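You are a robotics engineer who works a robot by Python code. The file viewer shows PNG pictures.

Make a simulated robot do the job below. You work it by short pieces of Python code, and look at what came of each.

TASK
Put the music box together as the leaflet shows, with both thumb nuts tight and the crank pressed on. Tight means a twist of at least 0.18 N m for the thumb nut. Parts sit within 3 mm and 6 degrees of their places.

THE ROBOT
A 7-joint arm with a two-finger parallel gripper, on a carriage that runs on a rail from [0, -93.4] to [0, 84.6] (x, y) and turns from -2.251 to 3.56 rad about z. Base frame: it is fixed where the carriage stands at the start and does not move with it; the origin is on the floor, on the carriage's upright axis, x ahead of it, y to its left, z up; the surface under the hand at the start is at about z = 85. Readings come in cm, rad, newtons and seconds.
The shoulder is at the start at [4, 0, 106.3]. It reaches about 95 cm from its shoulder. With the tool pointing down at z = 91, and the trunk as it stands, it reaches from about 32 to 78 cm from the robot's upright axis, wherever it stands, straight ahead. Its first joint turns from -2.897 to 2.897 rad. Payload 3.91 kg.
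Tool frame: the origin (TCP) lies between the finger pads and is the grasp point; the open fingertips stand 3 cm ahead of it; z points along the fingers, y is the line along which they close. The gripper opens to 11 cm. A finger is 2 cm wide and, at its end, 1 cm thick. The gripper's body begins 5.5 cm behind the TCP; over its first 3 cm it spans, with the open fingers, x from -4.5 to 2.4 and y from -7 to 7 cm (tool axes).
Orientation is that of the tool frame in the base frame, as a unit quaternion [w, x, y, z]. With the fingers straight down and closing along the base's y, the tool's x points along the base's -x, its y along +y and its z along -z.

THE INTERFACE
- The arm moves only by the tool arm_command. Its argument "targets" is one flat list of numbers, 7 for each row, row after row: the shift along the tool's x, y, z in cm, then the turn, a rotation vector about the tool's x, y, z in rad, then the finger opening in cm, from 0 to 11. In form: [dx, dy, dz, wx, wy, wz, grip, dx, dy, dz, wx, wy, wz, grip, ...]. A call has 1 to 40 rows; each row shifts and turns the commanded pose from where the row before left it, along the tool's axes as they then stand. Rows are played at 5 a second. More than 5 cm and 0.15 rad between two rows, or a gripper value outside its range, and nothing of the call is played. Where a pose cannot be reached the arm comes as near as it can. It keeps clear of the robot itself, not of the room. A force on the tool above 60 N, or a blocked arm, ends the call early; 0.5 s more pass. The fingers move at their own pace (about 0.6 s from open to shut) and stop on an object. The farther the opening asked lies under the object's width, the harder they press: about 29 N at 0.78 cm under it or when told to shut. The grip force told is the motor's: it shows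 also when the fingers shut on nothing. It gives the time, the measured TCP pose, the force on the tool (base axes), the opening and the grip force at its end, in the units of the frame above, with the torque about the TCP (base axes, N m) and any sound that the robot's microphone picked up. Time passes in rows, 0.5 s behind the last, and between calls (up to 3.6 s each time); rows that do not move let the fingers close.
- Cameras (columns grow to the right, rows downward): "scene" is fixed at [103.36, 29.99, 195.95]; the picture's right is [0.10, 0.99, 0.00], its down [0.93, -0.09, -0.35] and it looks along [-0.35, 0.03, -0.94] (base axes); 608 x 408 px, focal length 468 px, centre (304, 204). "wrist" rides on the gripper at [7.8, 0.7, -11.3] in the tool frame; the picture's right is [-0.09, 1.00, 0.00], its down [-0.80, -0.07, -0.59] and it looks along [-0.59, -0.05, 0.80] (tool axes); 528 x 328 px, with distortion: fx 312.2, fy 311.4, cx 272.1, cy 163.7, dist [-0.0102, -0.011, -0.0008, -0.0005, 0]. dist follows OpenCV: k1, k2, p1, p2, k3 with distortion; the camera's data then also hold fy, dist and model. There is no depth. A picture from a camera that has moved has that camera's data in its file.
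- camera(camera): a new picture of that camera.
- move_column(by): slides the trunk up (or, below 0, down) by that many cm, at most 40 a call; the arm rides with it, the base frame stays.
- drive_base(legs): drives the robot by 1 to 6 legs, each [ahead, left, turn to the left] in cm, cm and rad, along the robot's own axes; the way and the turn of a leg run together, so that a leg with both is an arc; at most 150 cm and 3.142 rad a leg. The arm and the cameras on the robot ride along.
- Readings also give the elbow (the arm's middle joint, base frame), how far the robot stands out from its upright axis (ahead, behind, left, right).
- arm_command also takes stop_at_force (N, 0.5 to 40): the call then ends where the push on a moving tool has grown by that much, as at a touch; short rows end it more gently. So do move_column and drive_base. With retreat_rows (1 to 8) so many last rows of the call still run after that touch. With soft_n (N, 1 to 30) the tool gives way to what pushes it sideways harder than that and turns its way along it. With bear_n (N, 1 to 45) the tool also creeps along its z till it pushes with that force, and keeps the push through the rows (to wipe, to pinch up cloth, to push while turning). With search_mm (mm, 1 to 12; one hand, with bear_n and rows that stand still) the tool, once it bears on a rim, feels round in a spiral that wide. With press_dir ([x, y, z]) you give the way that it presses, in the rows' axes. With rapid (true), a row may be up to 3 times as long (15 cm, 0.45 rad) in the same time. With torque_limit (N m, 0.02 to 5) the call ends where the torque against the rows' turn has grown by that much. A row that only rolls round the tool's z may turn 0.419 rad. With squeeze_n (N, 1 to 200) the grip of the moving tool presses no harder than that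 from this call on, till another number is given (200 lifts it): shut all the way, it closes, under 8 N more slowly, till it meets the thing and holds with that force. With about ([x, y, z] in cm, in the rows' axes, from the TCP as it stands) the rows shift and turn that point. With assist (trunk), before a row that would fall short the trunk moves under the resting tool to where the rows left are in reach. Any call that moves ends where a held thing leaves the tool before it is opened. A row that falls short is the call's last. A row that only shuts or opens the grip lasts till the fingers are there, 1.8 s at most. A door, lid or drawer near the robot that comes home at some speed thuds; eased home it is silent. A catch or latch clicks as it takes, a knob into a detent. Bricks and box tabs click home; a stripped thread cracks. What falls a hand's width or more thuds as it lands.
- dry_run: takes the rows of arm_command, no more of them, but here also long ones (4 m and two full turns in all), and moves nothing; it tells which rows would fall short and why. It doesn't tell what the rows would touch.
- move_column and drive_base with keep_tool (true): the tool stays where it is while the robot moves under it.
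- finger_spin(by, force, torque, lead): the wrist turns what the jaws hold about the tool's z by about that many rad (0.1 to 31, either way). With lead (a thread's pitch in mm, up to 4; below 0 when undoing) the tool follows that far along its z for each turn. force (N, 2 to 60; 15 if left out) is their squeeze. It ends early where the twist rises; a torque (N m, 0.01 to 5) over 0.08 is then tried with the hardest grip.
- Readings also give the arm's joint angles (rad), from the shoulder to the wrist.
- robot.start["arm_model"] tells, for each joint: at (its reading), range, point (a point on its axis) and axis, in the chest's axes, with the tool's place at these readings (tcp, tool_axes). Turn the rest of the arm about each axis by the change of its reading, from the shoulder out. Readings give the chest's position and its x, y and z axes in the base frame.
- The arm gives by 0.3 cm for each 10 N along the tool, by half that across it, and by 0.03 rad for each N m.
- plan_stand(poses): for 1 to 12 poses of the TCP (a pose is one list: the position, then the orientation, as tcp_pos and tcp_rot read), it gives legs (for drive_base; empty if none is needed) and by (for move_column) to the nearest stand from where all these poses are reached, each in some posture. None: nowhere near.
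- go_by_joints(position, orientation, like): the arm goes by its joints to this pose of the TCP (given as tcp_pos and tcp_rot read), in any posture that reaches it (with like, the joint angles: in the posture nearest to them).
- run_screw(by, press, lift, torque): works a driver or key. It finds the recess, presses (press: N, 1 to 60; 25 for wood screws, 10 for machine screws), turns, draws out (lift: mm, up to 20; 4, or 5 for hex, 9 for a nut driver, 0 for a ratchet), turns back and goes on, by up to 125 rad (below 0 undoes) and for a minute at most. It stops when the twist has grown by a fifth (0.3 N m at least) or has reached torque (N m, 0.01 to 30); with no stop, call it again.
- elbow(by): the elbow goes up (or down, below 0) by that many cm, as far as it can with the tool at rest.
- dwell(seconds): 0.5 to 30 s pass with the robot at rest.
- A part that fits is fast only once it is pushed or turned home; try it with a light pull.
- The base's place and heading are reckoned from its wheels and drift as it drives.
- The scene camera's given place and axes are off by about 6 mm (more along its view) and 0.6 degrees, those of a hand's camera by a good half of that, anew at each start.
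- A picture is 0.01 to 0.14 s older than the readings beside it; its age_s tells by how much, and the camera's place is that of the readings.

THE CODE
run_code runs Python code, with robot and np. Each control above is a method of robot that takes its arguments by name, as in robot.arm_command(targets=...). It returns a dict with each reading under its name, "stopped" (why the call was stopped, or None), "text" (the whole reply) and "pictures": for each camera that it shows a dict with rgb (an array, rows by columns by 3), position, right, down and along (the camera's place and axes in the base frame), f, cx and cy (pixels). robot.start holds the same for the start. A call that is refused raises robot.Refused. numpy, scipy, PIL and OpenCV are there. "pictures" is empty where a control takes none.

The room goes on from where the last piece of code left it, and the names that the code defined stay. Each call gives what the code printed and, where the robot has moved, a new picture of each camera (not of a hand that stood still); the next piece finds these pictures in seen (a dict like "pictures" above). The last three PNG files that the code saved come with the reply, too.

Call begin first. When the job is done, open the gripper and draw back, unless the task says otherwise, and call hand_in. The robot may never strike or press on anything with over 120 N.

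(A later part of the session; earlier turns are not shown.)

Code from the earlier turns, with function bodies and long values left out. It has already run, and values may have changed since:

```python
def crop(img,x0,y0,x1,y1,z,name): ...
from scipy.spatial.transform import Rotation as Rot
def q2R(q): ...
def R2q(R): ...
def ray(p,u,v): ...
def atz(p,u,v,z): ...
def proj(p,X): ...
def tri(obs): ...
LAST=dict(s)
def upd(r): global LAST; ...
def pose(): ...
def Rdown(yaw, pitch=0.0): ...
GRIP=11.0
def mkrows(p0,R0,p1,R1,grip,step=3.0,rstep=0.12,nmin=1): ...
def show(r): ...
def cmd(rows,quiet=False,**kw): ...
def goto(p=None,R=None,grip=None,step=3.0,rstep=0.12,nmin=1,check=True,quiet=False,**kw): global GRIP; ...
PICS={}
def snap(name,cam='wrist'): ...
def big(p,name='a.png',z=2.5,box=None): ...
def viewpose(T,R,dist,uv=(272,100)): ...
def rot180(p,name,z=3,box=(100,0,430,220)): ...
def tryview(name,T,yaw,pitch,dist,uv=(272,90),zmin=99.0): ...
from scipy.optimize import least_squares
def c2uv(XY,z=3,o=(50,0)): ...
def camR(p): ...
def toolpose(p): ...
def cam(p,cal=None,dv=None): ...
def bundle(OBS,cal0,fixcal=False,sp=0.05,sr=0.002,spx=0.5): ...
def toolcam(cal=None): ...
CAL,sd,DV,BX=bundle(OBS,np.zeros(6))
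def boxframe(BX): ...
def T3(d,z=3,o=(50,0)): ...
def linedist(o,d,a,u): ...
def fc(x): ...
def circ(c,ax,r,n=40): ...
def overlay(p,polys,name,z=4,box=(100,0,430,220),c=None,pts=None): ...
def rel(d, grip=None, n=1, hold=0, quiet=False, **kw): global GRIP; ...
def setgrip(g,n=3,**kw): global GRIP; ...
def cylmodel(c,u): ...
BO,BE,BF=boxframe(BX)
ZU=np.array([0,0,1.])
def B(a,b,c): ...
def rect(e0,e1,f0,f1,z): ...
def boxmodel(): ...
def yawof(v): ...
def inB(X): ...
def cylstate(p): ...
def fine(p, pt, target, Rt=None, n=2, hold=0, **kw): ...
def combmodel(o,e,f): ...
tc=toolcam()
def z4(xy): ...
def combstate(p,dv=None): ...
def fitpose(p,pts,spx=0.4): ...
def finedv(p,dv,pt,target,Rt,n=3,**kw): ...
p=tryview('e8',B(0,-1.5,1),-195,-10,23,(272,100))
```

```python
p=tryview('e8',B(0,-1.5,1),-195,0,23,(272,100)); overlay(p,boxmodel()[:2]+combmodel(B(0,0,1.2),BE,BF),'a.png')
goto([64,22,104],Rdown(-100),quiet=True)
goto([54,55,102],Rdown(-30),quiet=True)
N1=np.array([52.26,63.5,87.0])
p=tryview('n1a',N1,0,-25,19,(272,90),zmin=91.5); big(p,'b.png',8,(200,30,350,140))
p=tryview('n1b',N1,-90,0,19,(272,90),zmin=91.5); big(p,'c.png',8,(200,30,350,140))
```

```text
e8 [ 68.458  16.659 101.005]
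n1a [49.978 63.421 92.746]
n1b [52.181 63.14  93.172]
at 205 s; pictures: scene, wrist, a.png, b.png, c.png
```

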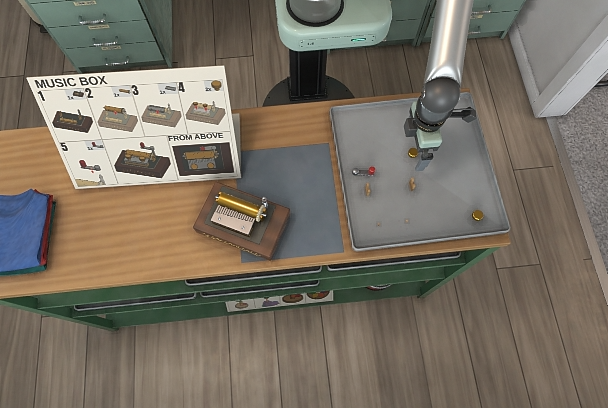

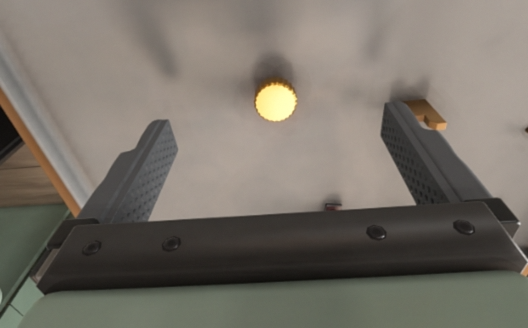

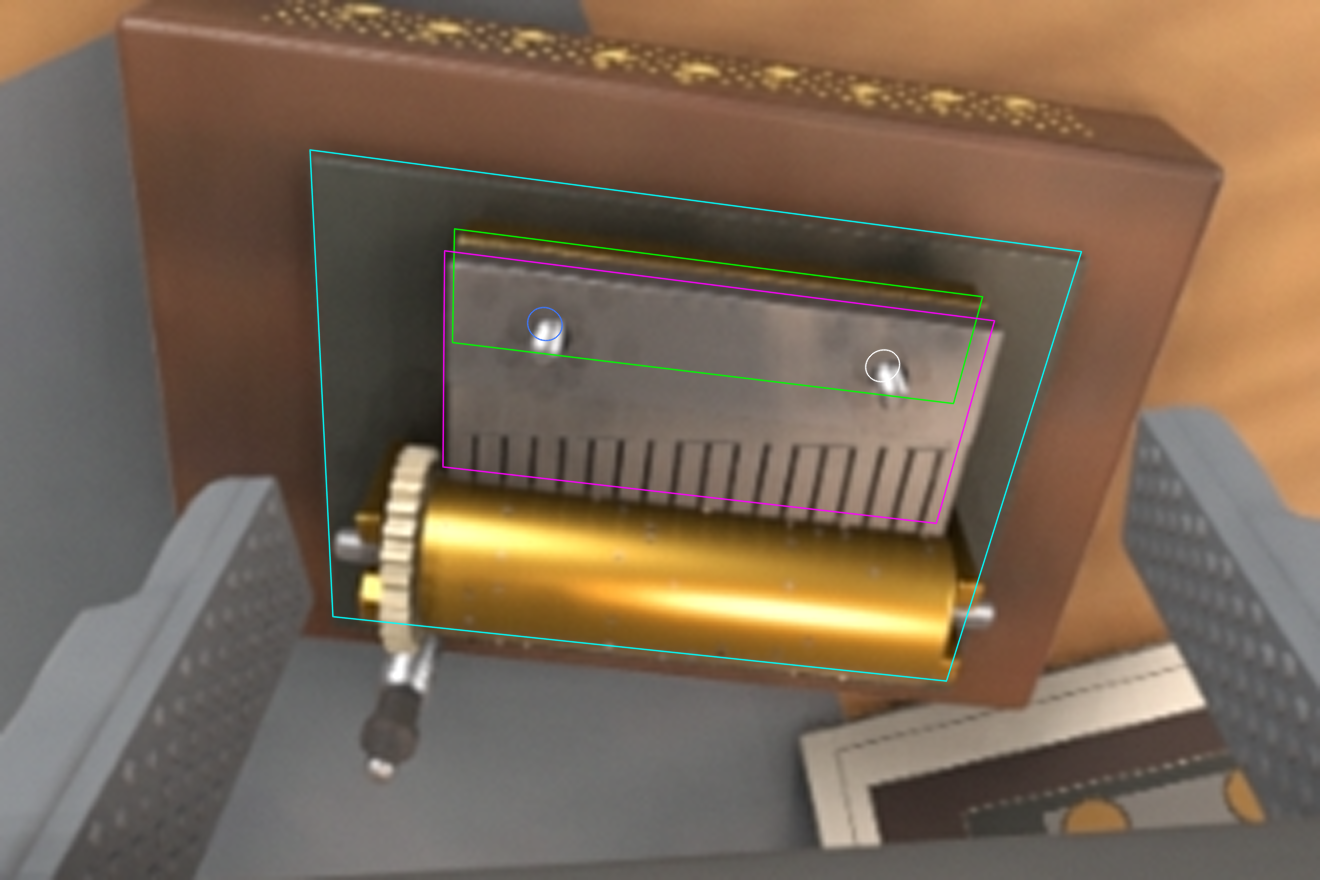

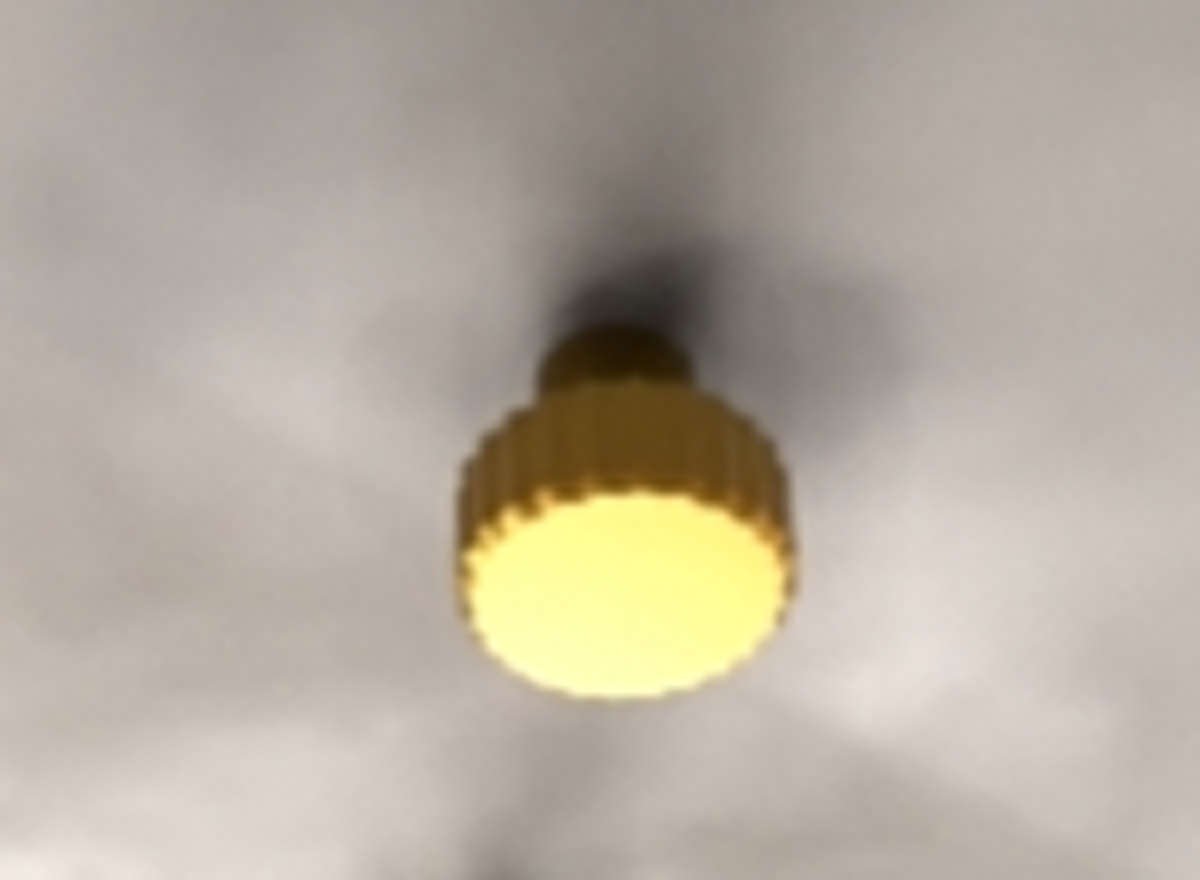

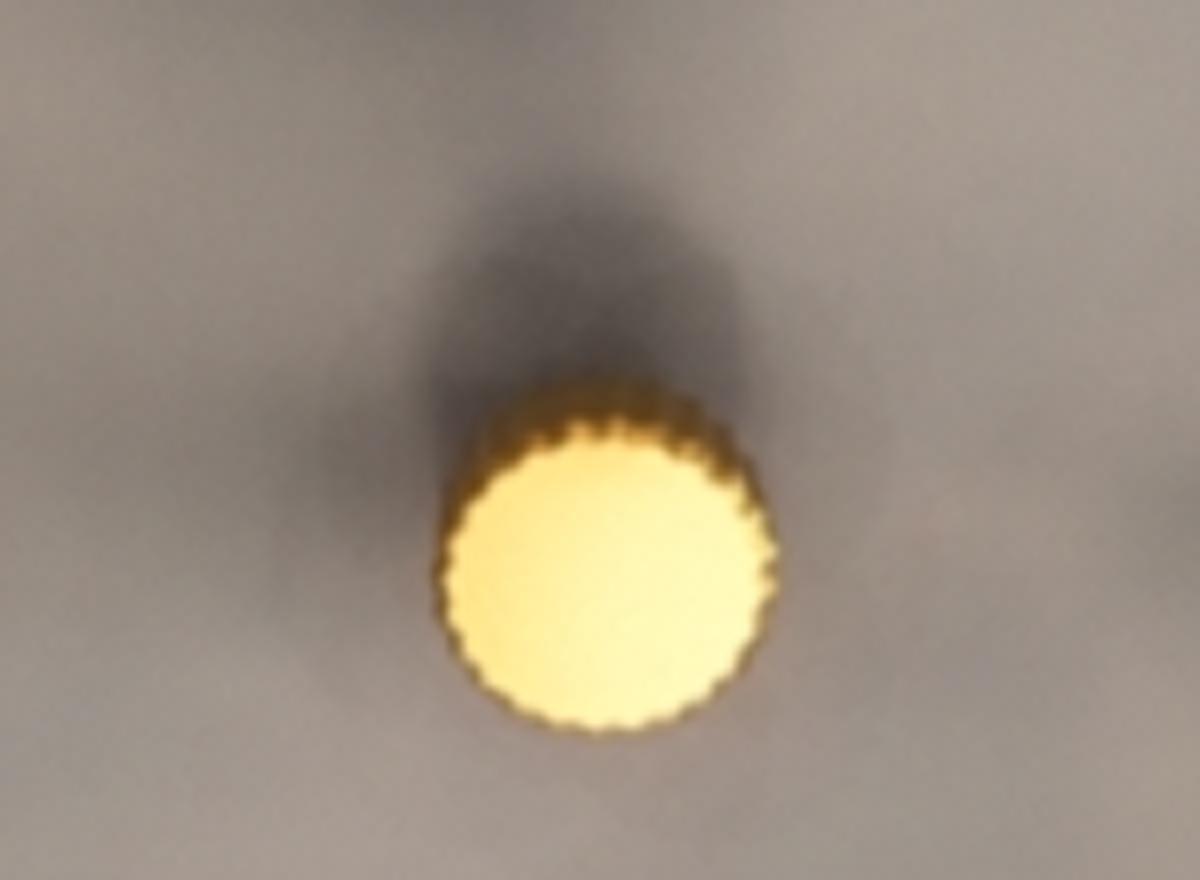

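```python
def z8(xy): return c2uv(xy,8,(200,30))
X,e=tri([(cam(PICS['n1a']),*z8((627,593))),(cam(PICS['n1b']),*z8((607,577))),(cam(PICS['k1']),*c2uv((165,430))),(cam(PICS['k4']),*c2uv((1268,208))),(cam(PICS['c4']),*c2uv((945,540))),(cam(PICS['c3']),*c2uv((416,515)))]); print(X,e)
N1=X
def nutmodel(top,ax=ZU): 
    ax=np.array(ax,float); return [circ(top,ax,1.2),circ(top-1.0*ax,ax,1.2),circ(top-2.0*ax,ax,.6)]
for k,xy,n in (('n1a',(627,593),'a.png'),('n1b',(607,577),'b.png')):
    top=atz(cam(PICS[k]),*z8(xy),N1[2]); print(top)
    overlay(PICS[k],nutmodel(top),n,8,(200,30,350,140))
```

```text
[52.236 63.423 87.361] [[-0.7, 0.1], [0.7, -0.0], [1.7, -1.1], [1.8, -0.2], [0.4, 0.4], [0.1, 0.3]]
[52.236 63.463 87.361]
[52.193 63.425 87.361]
at 205 s; pictures: a.png, b.png
```

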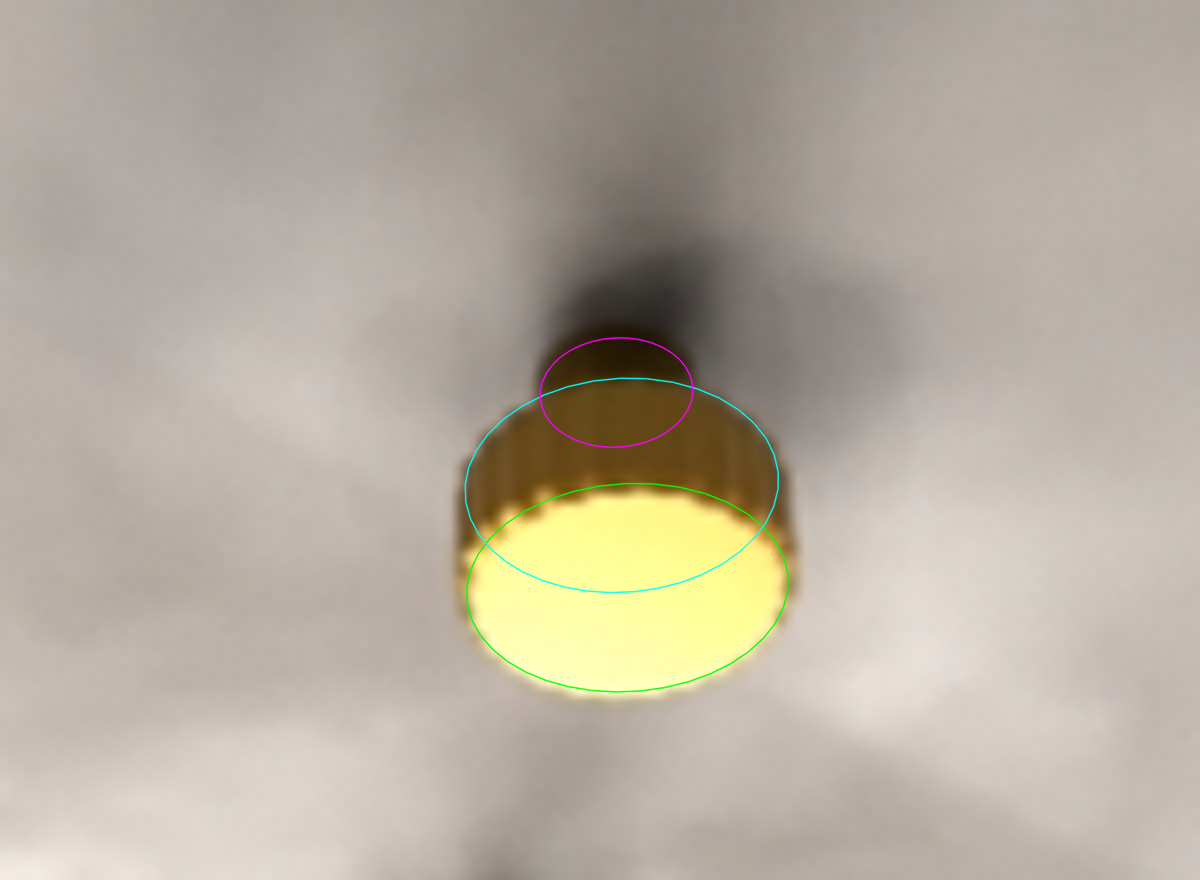

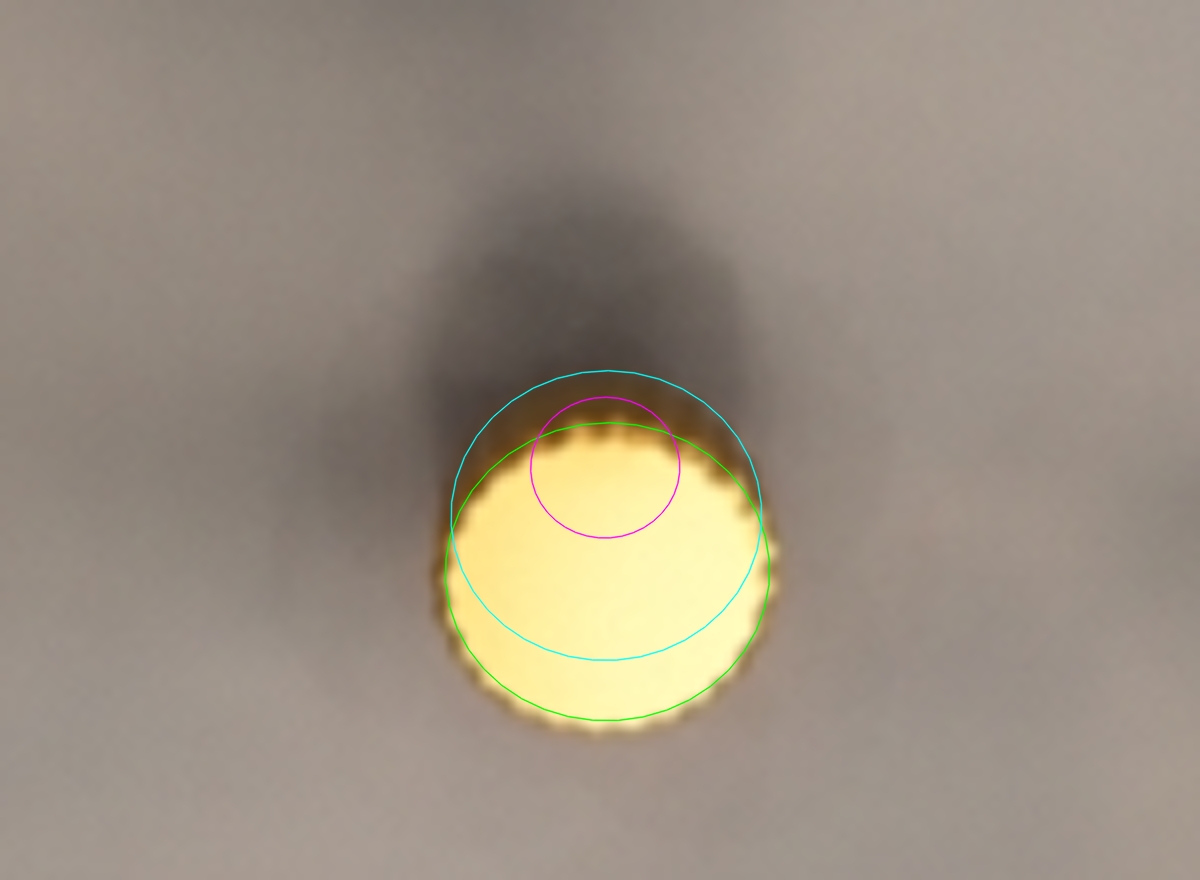

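```python
def goldfit(p,c,ztop,guess,r0=1.26,angs=None,dbg=None,view=None):
    # fit the rim of the nut's top face (far half) in the plane z=ztop of camera c's frame
    img=p['rgb'].astype(np.float32); g=(img[...,0]+img[...,1]*0.5-1.5*img[...,2])/(img.sum(2)+30)
    from scipy.ndimage import map_coordinates
    ctr=np.array([guess[0],guess[1],ztop],float)
    for it in range(3):
        away=ctr-c['position']; a0=np.arctan2(away[1],away[0]); P=[]
        for a in a0+np.radians(np.arange(-100,101,5) if angs is None else angs):
            rr=np.linspace(r0-.4,r0+.4,41); X=ctr+np.outer(rr,[np.cos(a),np.sin(a),0]); uv=proj(c,X)
            v=map_coordinates(g,[uv[:,1],uv[:,0]],order=1); hi,lo=v[:6].mean(),v[-6:].mean()
            if hi-lo<0.1: continue
            k=np.where(v>(hi+lo)/2)[0].max()
            if k>=40: continue
            fr=(v[k]-(hi+lo)/2)/(v[k]-v[k+1]); P.append(X[k]+fr*(X[k+1]-X[k]))
        P=np.array(P)
        o=least_squares(lambda x:np.append(np.hypot(P[:,0]-x[0],P[:,1]-x[1])-x[2],(x[2]-r0)*0.3),[ctr[0],ctr[1],r0],loss='soft_l1',f_scale=.02)
        ctr[:2]=o.x[:2]
    return ctr,o.x[2],len(P),np.std(o.fun)
N1[2]=87.45
print(goldfit(PICS['n1b'],cam(PICS['n1b']),87.45,N1))
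goto([N1[0],N1[1],92],Rdown(-90),grip=6,quiet=True)
p=snap('n1c'); fine(p,np.array([0,0,1.7]),N1,Rdown(-90),n=4,stop_at_force=4)
res=[]
for i in range(5):
    if i: cmd([[0,0,0,0,0,-np.pi/4/6,GRIP]]*6,quiet=True)
    robot.dwell(seconds=.5); p=snap('n1r%d'%i); t,R=toolpose(p)
    f_=goldfit(p,tc,1.7,[0,0]); res.append(f_[0]); print(i,t,yawof(-R[:,0]),f_,LAST['joint angles'])
overlay(p,nutmodel(res[-1],[0,0,-1]),'a.png',8,(200,70,350,180),c=tc)
```

```text
(array([52.2  , 63.399, 87.45 ]), np.float64(1.322375296413215), 18, np.float64(0.0077107538800794025))
{'time_s': 207.5, 'tcp_pos': [52.24, 63.44, 88.91], 'tcp_rot': [0.003, 0.708, 0.706, 0.001], 'force': [0.1, -0.3, 0.2], 'wrist_torque': [0.02, -0.01, 0.0], 'opening': 5.95, 'grip_force': 0.0, 'joint angles': [-1.047, 0.876, -0.923, 1.787, 0.86, 0.934, 1.318]} STOP: None
   > joints allow a turn about the tool's z of: [1.92, -5.76]
0 [52.189 63.429 89.039] -90.21624188017378 (array([-0.008,  0.034,  1.7  ]), np.float64(1.2357943615458562), 41, np.float64(0.008170038718923472)) [-1.047, 0.876, -0.923, 1.787, 0.86, 0.934, 1.318]
1 [52.09  63.426 89.043] -45.0585224845938 (array([0.016, 0.086, 1.7  ]), np.float64(1.2341721525098834), 41, np.float64(0.0069784624840085845)) [-0.948, 0.791, -0.759, 1.789, 0.703, 0.853, 0.634]
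2 [52.208 63.342 88.999] -0.29638413081419934 (array([-0.004,  0.076,  1.7  ]), np.float64(1.2387904820311912), 41, np.float64(0.008503812236316749)) [-0.826, 0.723, -0.581, 1.789, 0.538, 0.787, -0.028]
3 [52.357 63.265 89.056] 45.12315273059532 (array([-0.037,  0.156,  1.7  ]), np.float64(1.2387593077501382), 41, np.float64(0.008585327218853564)) [-0.688, 0.681, -0.393, 1.787, 0.368, 0.744, -0.689]
4 [52.336 63.318 89.038] 89.75777746869127 (array([-0.08 ,  0.172,  1.7  ]), np.float64(1.2295907199169072), 41, np.float64(0.009549711243448417)) [-0.552, 0.656, -0.211, 1.78, 0.195, 0.728, -1.333]
at 216 s; pictures: scene, wrist, a.png
```

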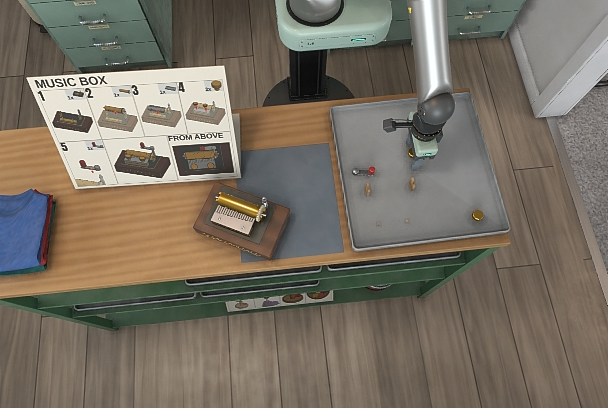

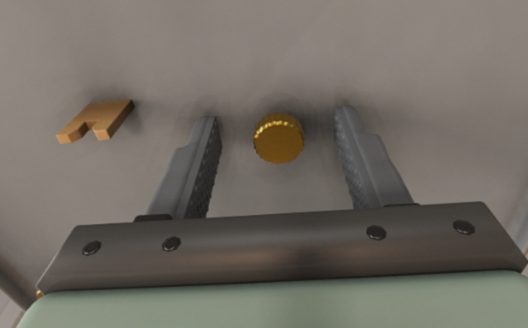

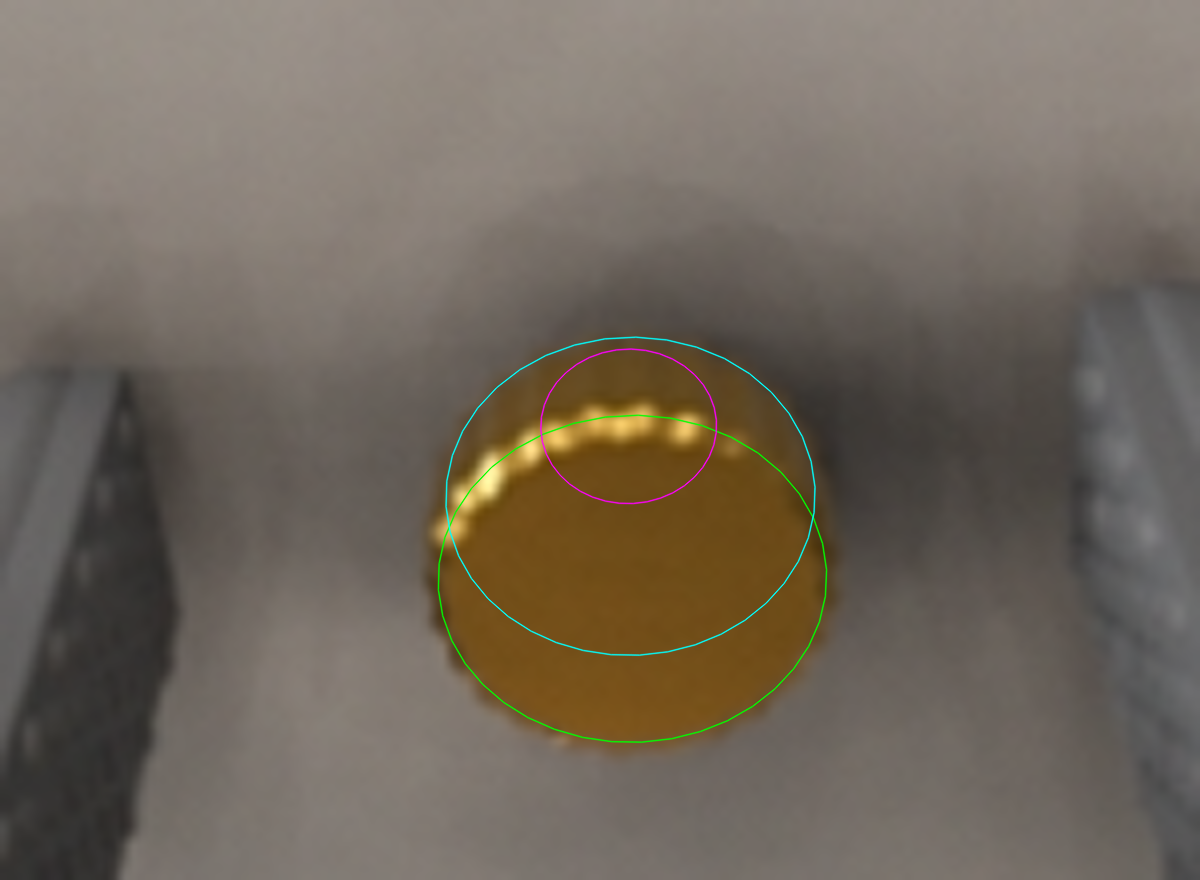

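```python
AX=np.array([-0.03,0.07])
d=res[-1][:2]-AX
cmd([[d[0],d[1],0,0,0,0,4.0]]+[[0,0,0,0,0,0,4.0]]*2,quiet=True); GRIP=4.0
p=snap('n1d'); print(goldfit(p,tc,1.7,[0,0]))
setgrip(0,n=7,squeeze_n=15)
p=snap('n1e'); print(goldfit(p,tc,1.7,[0,0],angs=np.arange(-50,51,4)))
rel([0,0,1.5],n=3,quiet=True)
rel([0,0,8],n=4,hold=3)
p=snap('n1f'); f_=goldfit(p,tc,1.7,[0,0],angs=np.arange(-50,51,4)); print(f_)
overlay(p,nutmodel(f_[0],[0,0,-1]),'a.png',8,(200,70,350,180),c=tc)
```

```text
(array([0.017, 0.019, 1.7  ]), np.float64(1.2293251567580243), 41, np.float64(0.00873239805635372))
{'time_s': 219.1, 'tcp_pos': [52.09, 63.57, 88.96], 'tcp_rot': [-0.001, -0.705, 0.709, 0.001], 'force': [-0.2, -1.0, -0.8], 'wrist_torque': [0.02, 0.03, 0.01], 'opening': 2.41, 'grip_force': 13.7, 'joint angles': [-0.555, 0.654, -0.211, 1.784, 0.195, 0.726, -1.328]} STOP: None
   > mean force: [0.09, 0.08, 0.1]
   > joints allow a turn about the tool's z of: [5.061, -2.618]
(array([-0.015,  0.041,  1.7  ]), np.float64(1.2045678972604674), 26, np.float64(0.009285474632384536))
{'time_s': 221.6, 'tcp_pos': [51.95, 63.6, 98.61], 'tcp_rot': [0.001, -0.706, 0.708, 0.001], 'force': [0.9, -0.1, -0.3], 'wrist_torque': [-0.01, 0.01, 0.01], 'opening': 2.41, 'grip_force': 13.8, 'joint angles': [-0.569, 0.499, -0.227, 1.735, 0.138, 0.923, -1.283]} STOP: None
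   > mean force: [-0.56, -0.07, 0.18]
   > joints allow a turn about the tool's z of: [5.061, -2.618]
(array([-0.008,  0.046,  1.7  ]), np.float64(1.2000193234926022), 26, np.float64(0.009442910213872143))
at 222 s; pictures: scene, wrist, a.png
```

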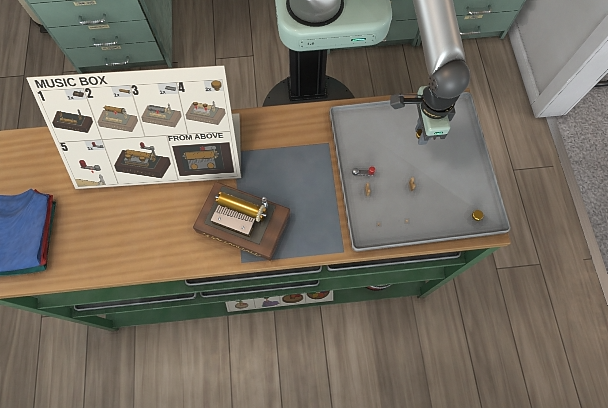

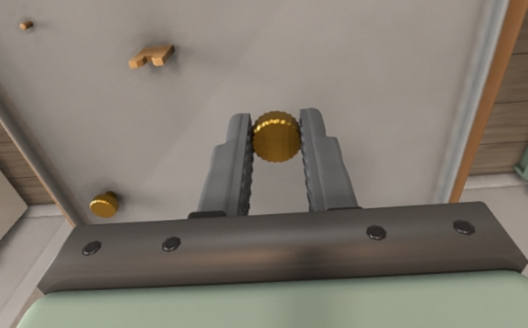

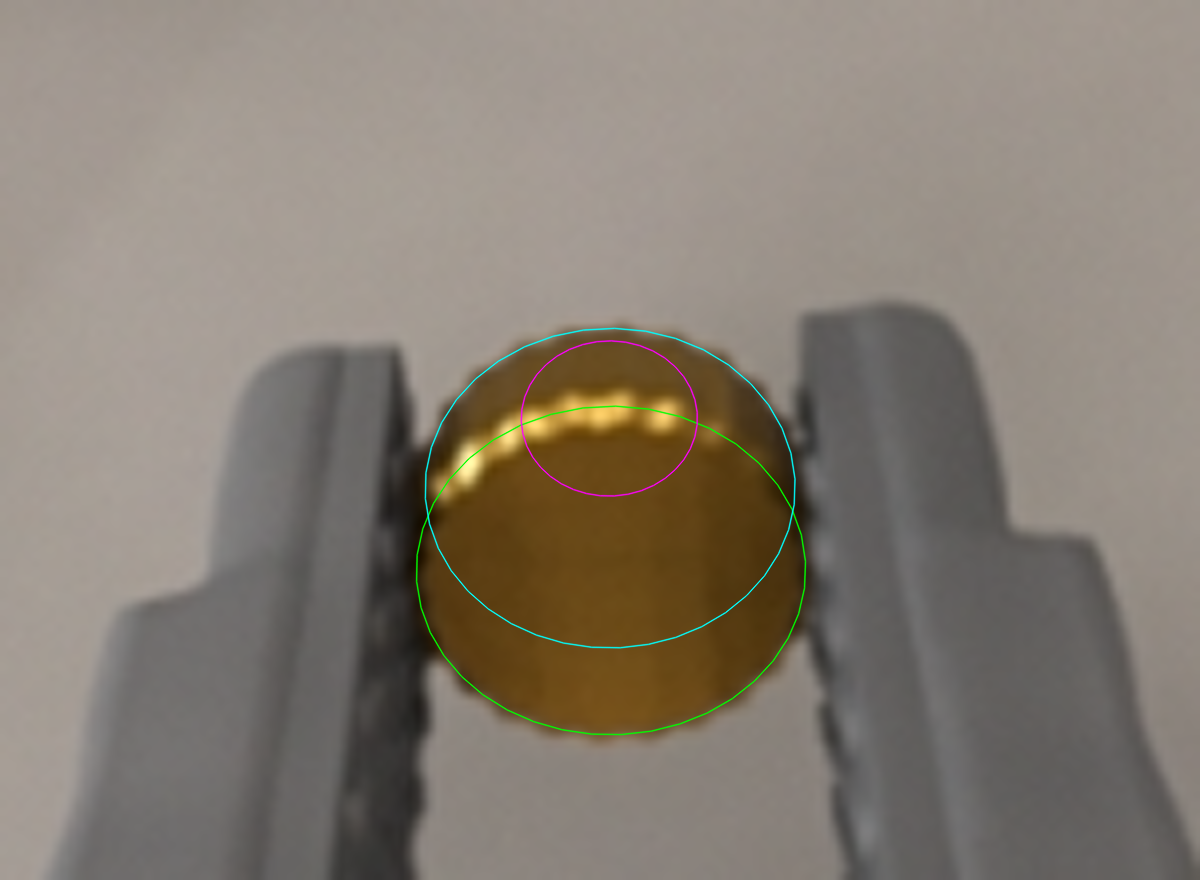

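```python
NT=np.array([0.04,0.05,3.5])
Rn=Rdown(yawof(BE))
goto([60,42,103],Rdown(75),quiet=True)
T=B(2.99,0,5.5)-Rn@NT
goto(T+[0,0,3],Rn,quiet=True)
goto(T,Rn,step=1)
def ptstate(p,pt,dv=None):
    t,R=toolpose(p)
    if dv is not None: t=t+dv[:3]; R=Rot.from_rotvec(dv[3:]).as_matrix()@R
    print('pt',inB(t+R@pt),' by tcp_pos:',inB(pose()[0]+pose()[1]@pt),'toolz',R[:,2]); return inB(t+R@pt)
def box2(): return boxmodel()[1:]+combmodel(B(0,0,1.2),BE,BF)
p=snap('f1'); ptstate(p,NT); overlay(p,box2(),'a.png')
big(p,'b.png',4,(100,0,430,220))
```

```text
{'time_s': 227.1, 'tcp_pos': [69.42, 19.22, 99.44], 'tcp_rot': [-0.001, -0.52, 0.854, -0.001], 'force': [0.3, -0.7, -0.6], 'wrist_torque': [-0.06, -0.02, 0.0], 'opening': 2.41, 'grip_force': 14.0, 'joint angles': [0.213, 1.012, -0.368, 0.794, 0.314, 1.377, -1.573]} STOP: None
   > joints allow a turn about the tool's z of: [4.712, -1.571]
pt [ 3.093 -0.041  5.402]  by tcp_pos: [ 2.957 -0.04   5.499] toolz [-0.003 -0.002 -1.   ]
at 227 s; pictures: scene, wrist, a.png, b.png
```

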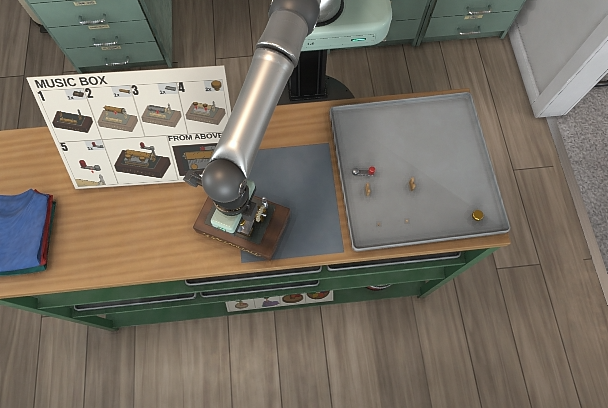

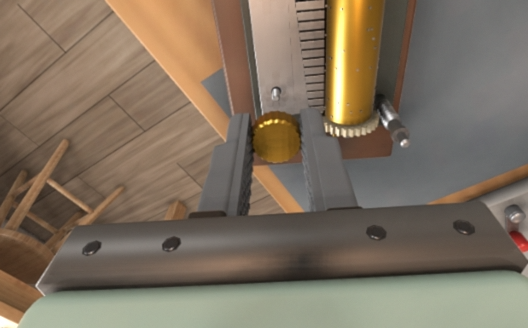

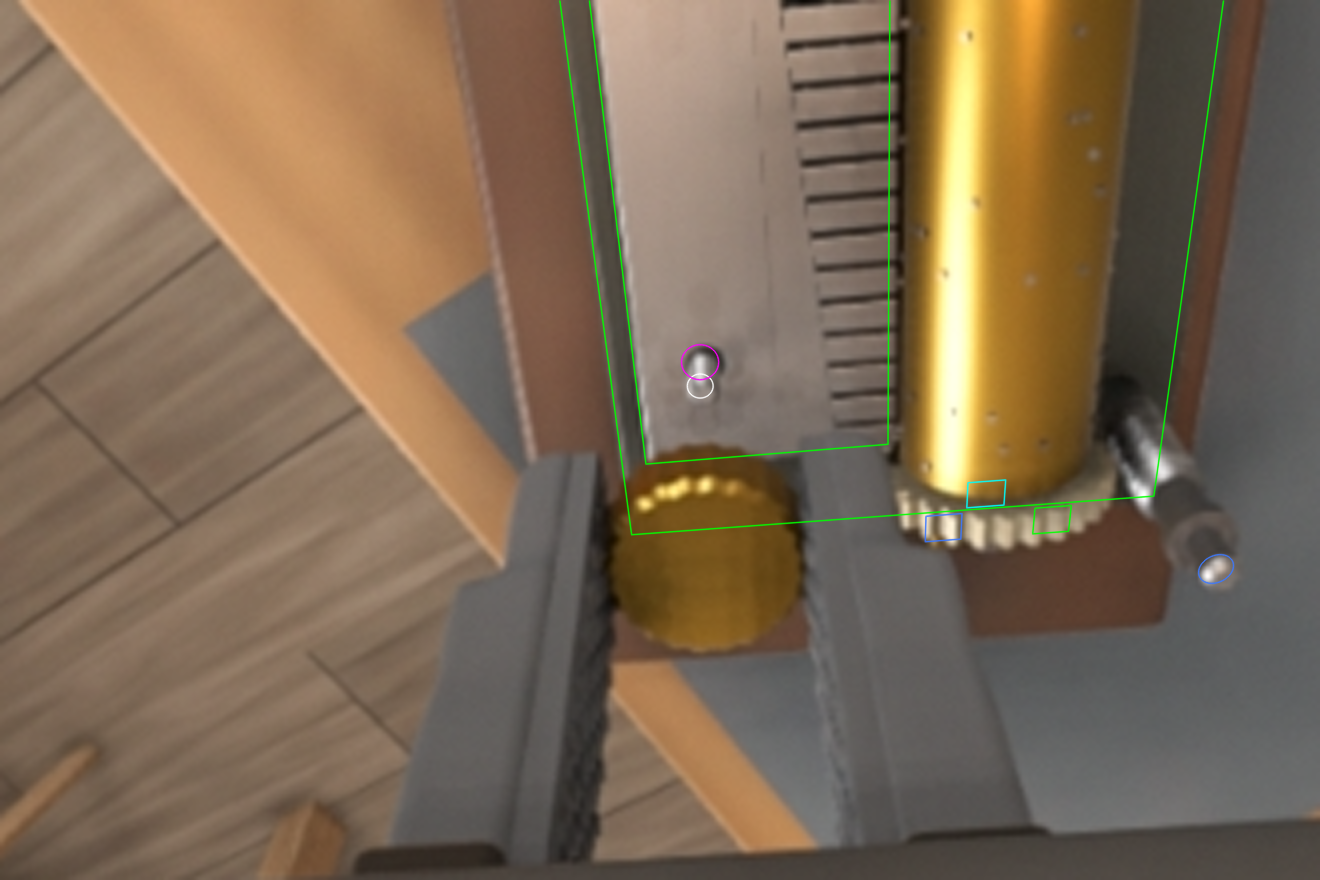

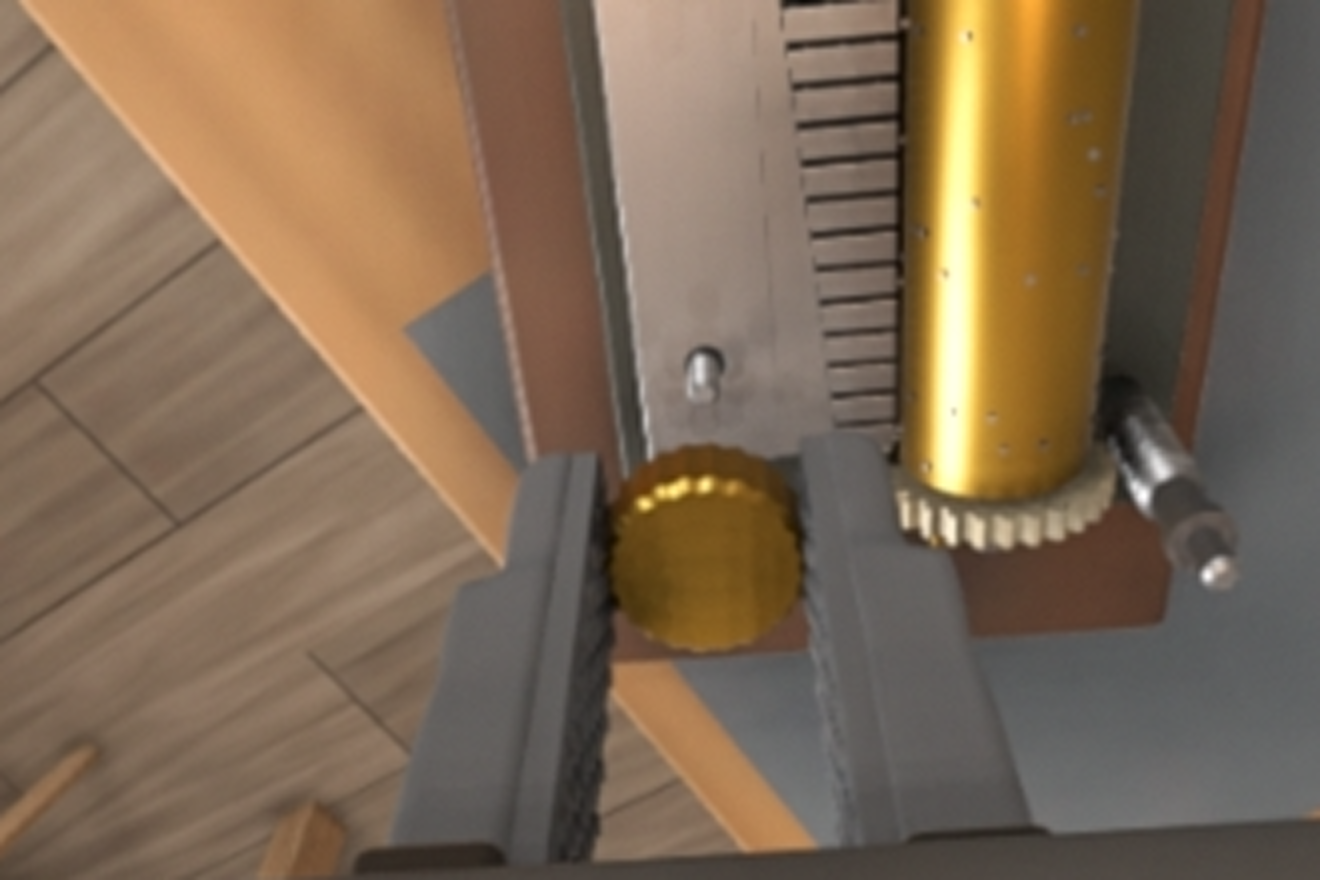

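```python
dv=fitpose(p,[(BX['SR'],z4((704,390))),(BX['W'],z4((1218,573)))]); ptstate(p,NT,dv)
finedv(p,dv,NT,B(2.99,0,3.9),Rn,n=4,stop_at_force=3)
p=snap('f2'); ptstate(p,NT); overlay(p,box2(),'a.png',8,(230,70,430,180))
big(p,'b.png',8,(230,70,430,180))
```

```text
dv [ 0.01  -0.091 -0.001 -0.    -0.     0.   ] res [[-0.2, -0.1], [0.1, -0.0]]
pt [3.016 0.011 5.401]  by tcp_pos: [ 2.957 -0.04   5.499] toolz [-0.003 -0.002 -1.   ]
{'time_s': 228.2, 'tcp_pos': [69.41, 19.34, 97.85], 'tcp_rot': [0.001, -0.52, 0.854, 0.005], 'force': [0.2, 0.3, -0.6], 'wrist_torque': [0.03, -0.01, -0.03], 'opening': 2.41, 'grip_force': 13.8, 'joint angles': [0.216, 1.023, -0.36, 0.813, 0.319, 1.351, -1.578]} STOP: None
   > joints allow a turn about the tool's z of: [4.712, -1.571]
pt [ 2.998 -0.006  4.016]  by tcp_pos: [ 3.092 -0.133  3.909] toolz [-0.     0.008 -1.   ]
at 228 s; pictures: scene, wrist, a.png, b.png
```

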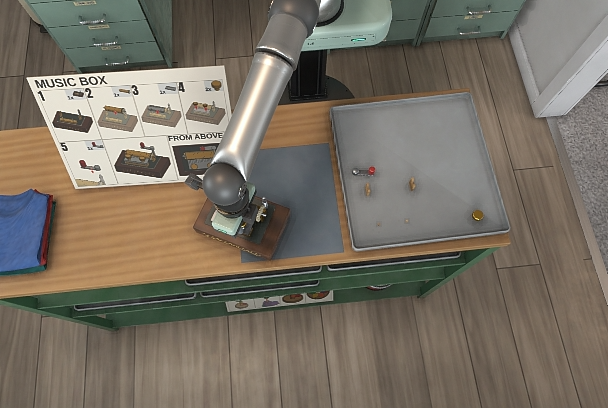

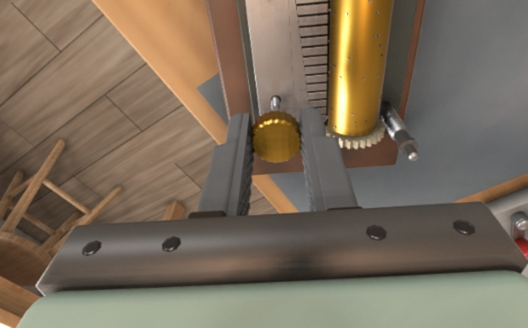

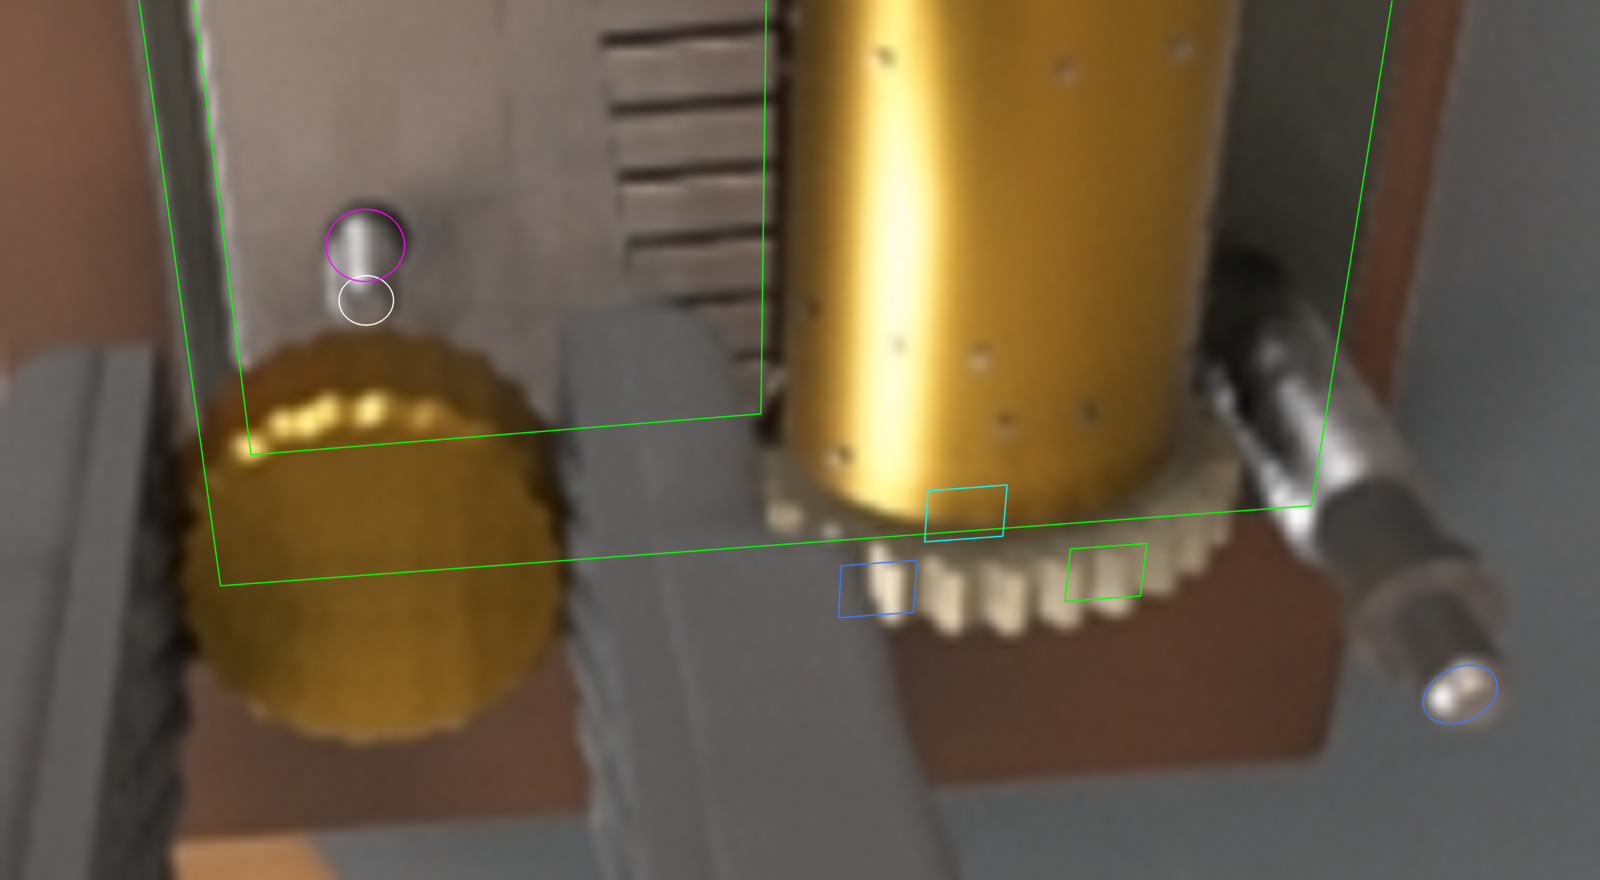

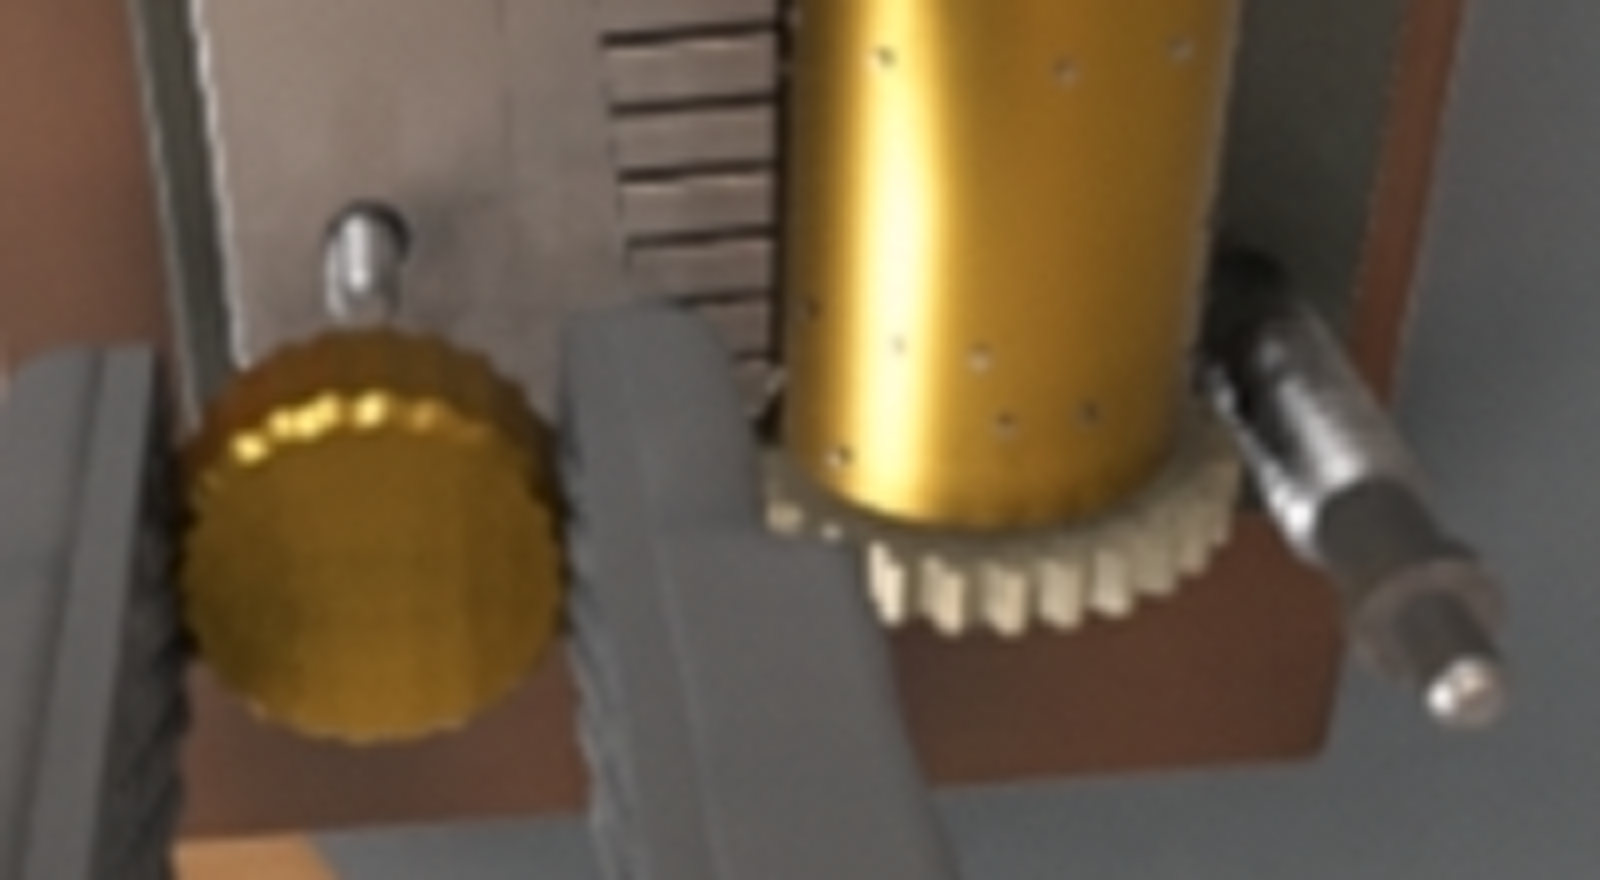

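```python
rel(-1.3*ZU,n=4,stop_at_force=2.5)
p=snap('f3'); ptstate(p,NT)
r=rel(-1.4*ZU,n=18,stop_at_force=2.5)
p=snap('f4'); ptstate(p,NT); overlay(p,box2(),'a.png',6,(230,70,450,200))
print(goldfit(p,tc,1.7,[0,0],angs=np.arange(-50,51,4)))
```

```text
{'time_s': 229.5, 'tcp_pos': [69.54, 19.34, 96.68], 'tcp_rot': [0.001, -0.52, 0.854, 0.004], 'force': [-0.3, -0.2, -0.8], 'wrist_torque': [0.0, 0.03, 0.03], 'opening': 2.41, 'grip_force': 14.0, 'joint angles': [0.216, 1.033, -0.356, 0.831, 0.319, 1.325, -1.58]} STOP: None
   > joints allow a turn about the tool's z of: [4.712, -1.571]
pt [ 3.148 -0.072  2.697]  by tcp_pos: [ 3.148 -0.011  2.739] toolz [-0.     0.009 -1.   ]
{'time_s': 232.2, 'tcp_pos': [69.46, 19.34, 95.78], 'tcp_rot': [0.001, -0.52, 0.854, 0.004], 'force': [-0.3, -0.7, 0.2], 'wrist_torque': [0.0, -0.03, -0.01], 'opening': 2.41, 'grip_force': 13.6, 'joint angles': [0.215, 1.038, -0.353, 0.843, 0.319, 1.306, -1.581]} STOP: stopped in row 11: the force on the tool changed by as much as was asked; the commanded pose now lies on the row's line, as far along as the tool got
   > joints allow a turn about the tool's z of: [4.712, -1.571]
   > stopped in row 11: the force on the tool changed by as much as was asked; the commanded pose now lies on the row's line, as far along as the tool got
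pt [3.001 0.017 1.726]  by tcp_pos: [ 3.112 -0.082  1.839] toolz [-0.002  0.008 -1.   ]
(array([-0.192,  0.039,  1.7  ]), np.float64(1.0520303302872398), 26, np.float64(0.017131688676854))
at 232 s; pictures: scene, wrist, a.png
```

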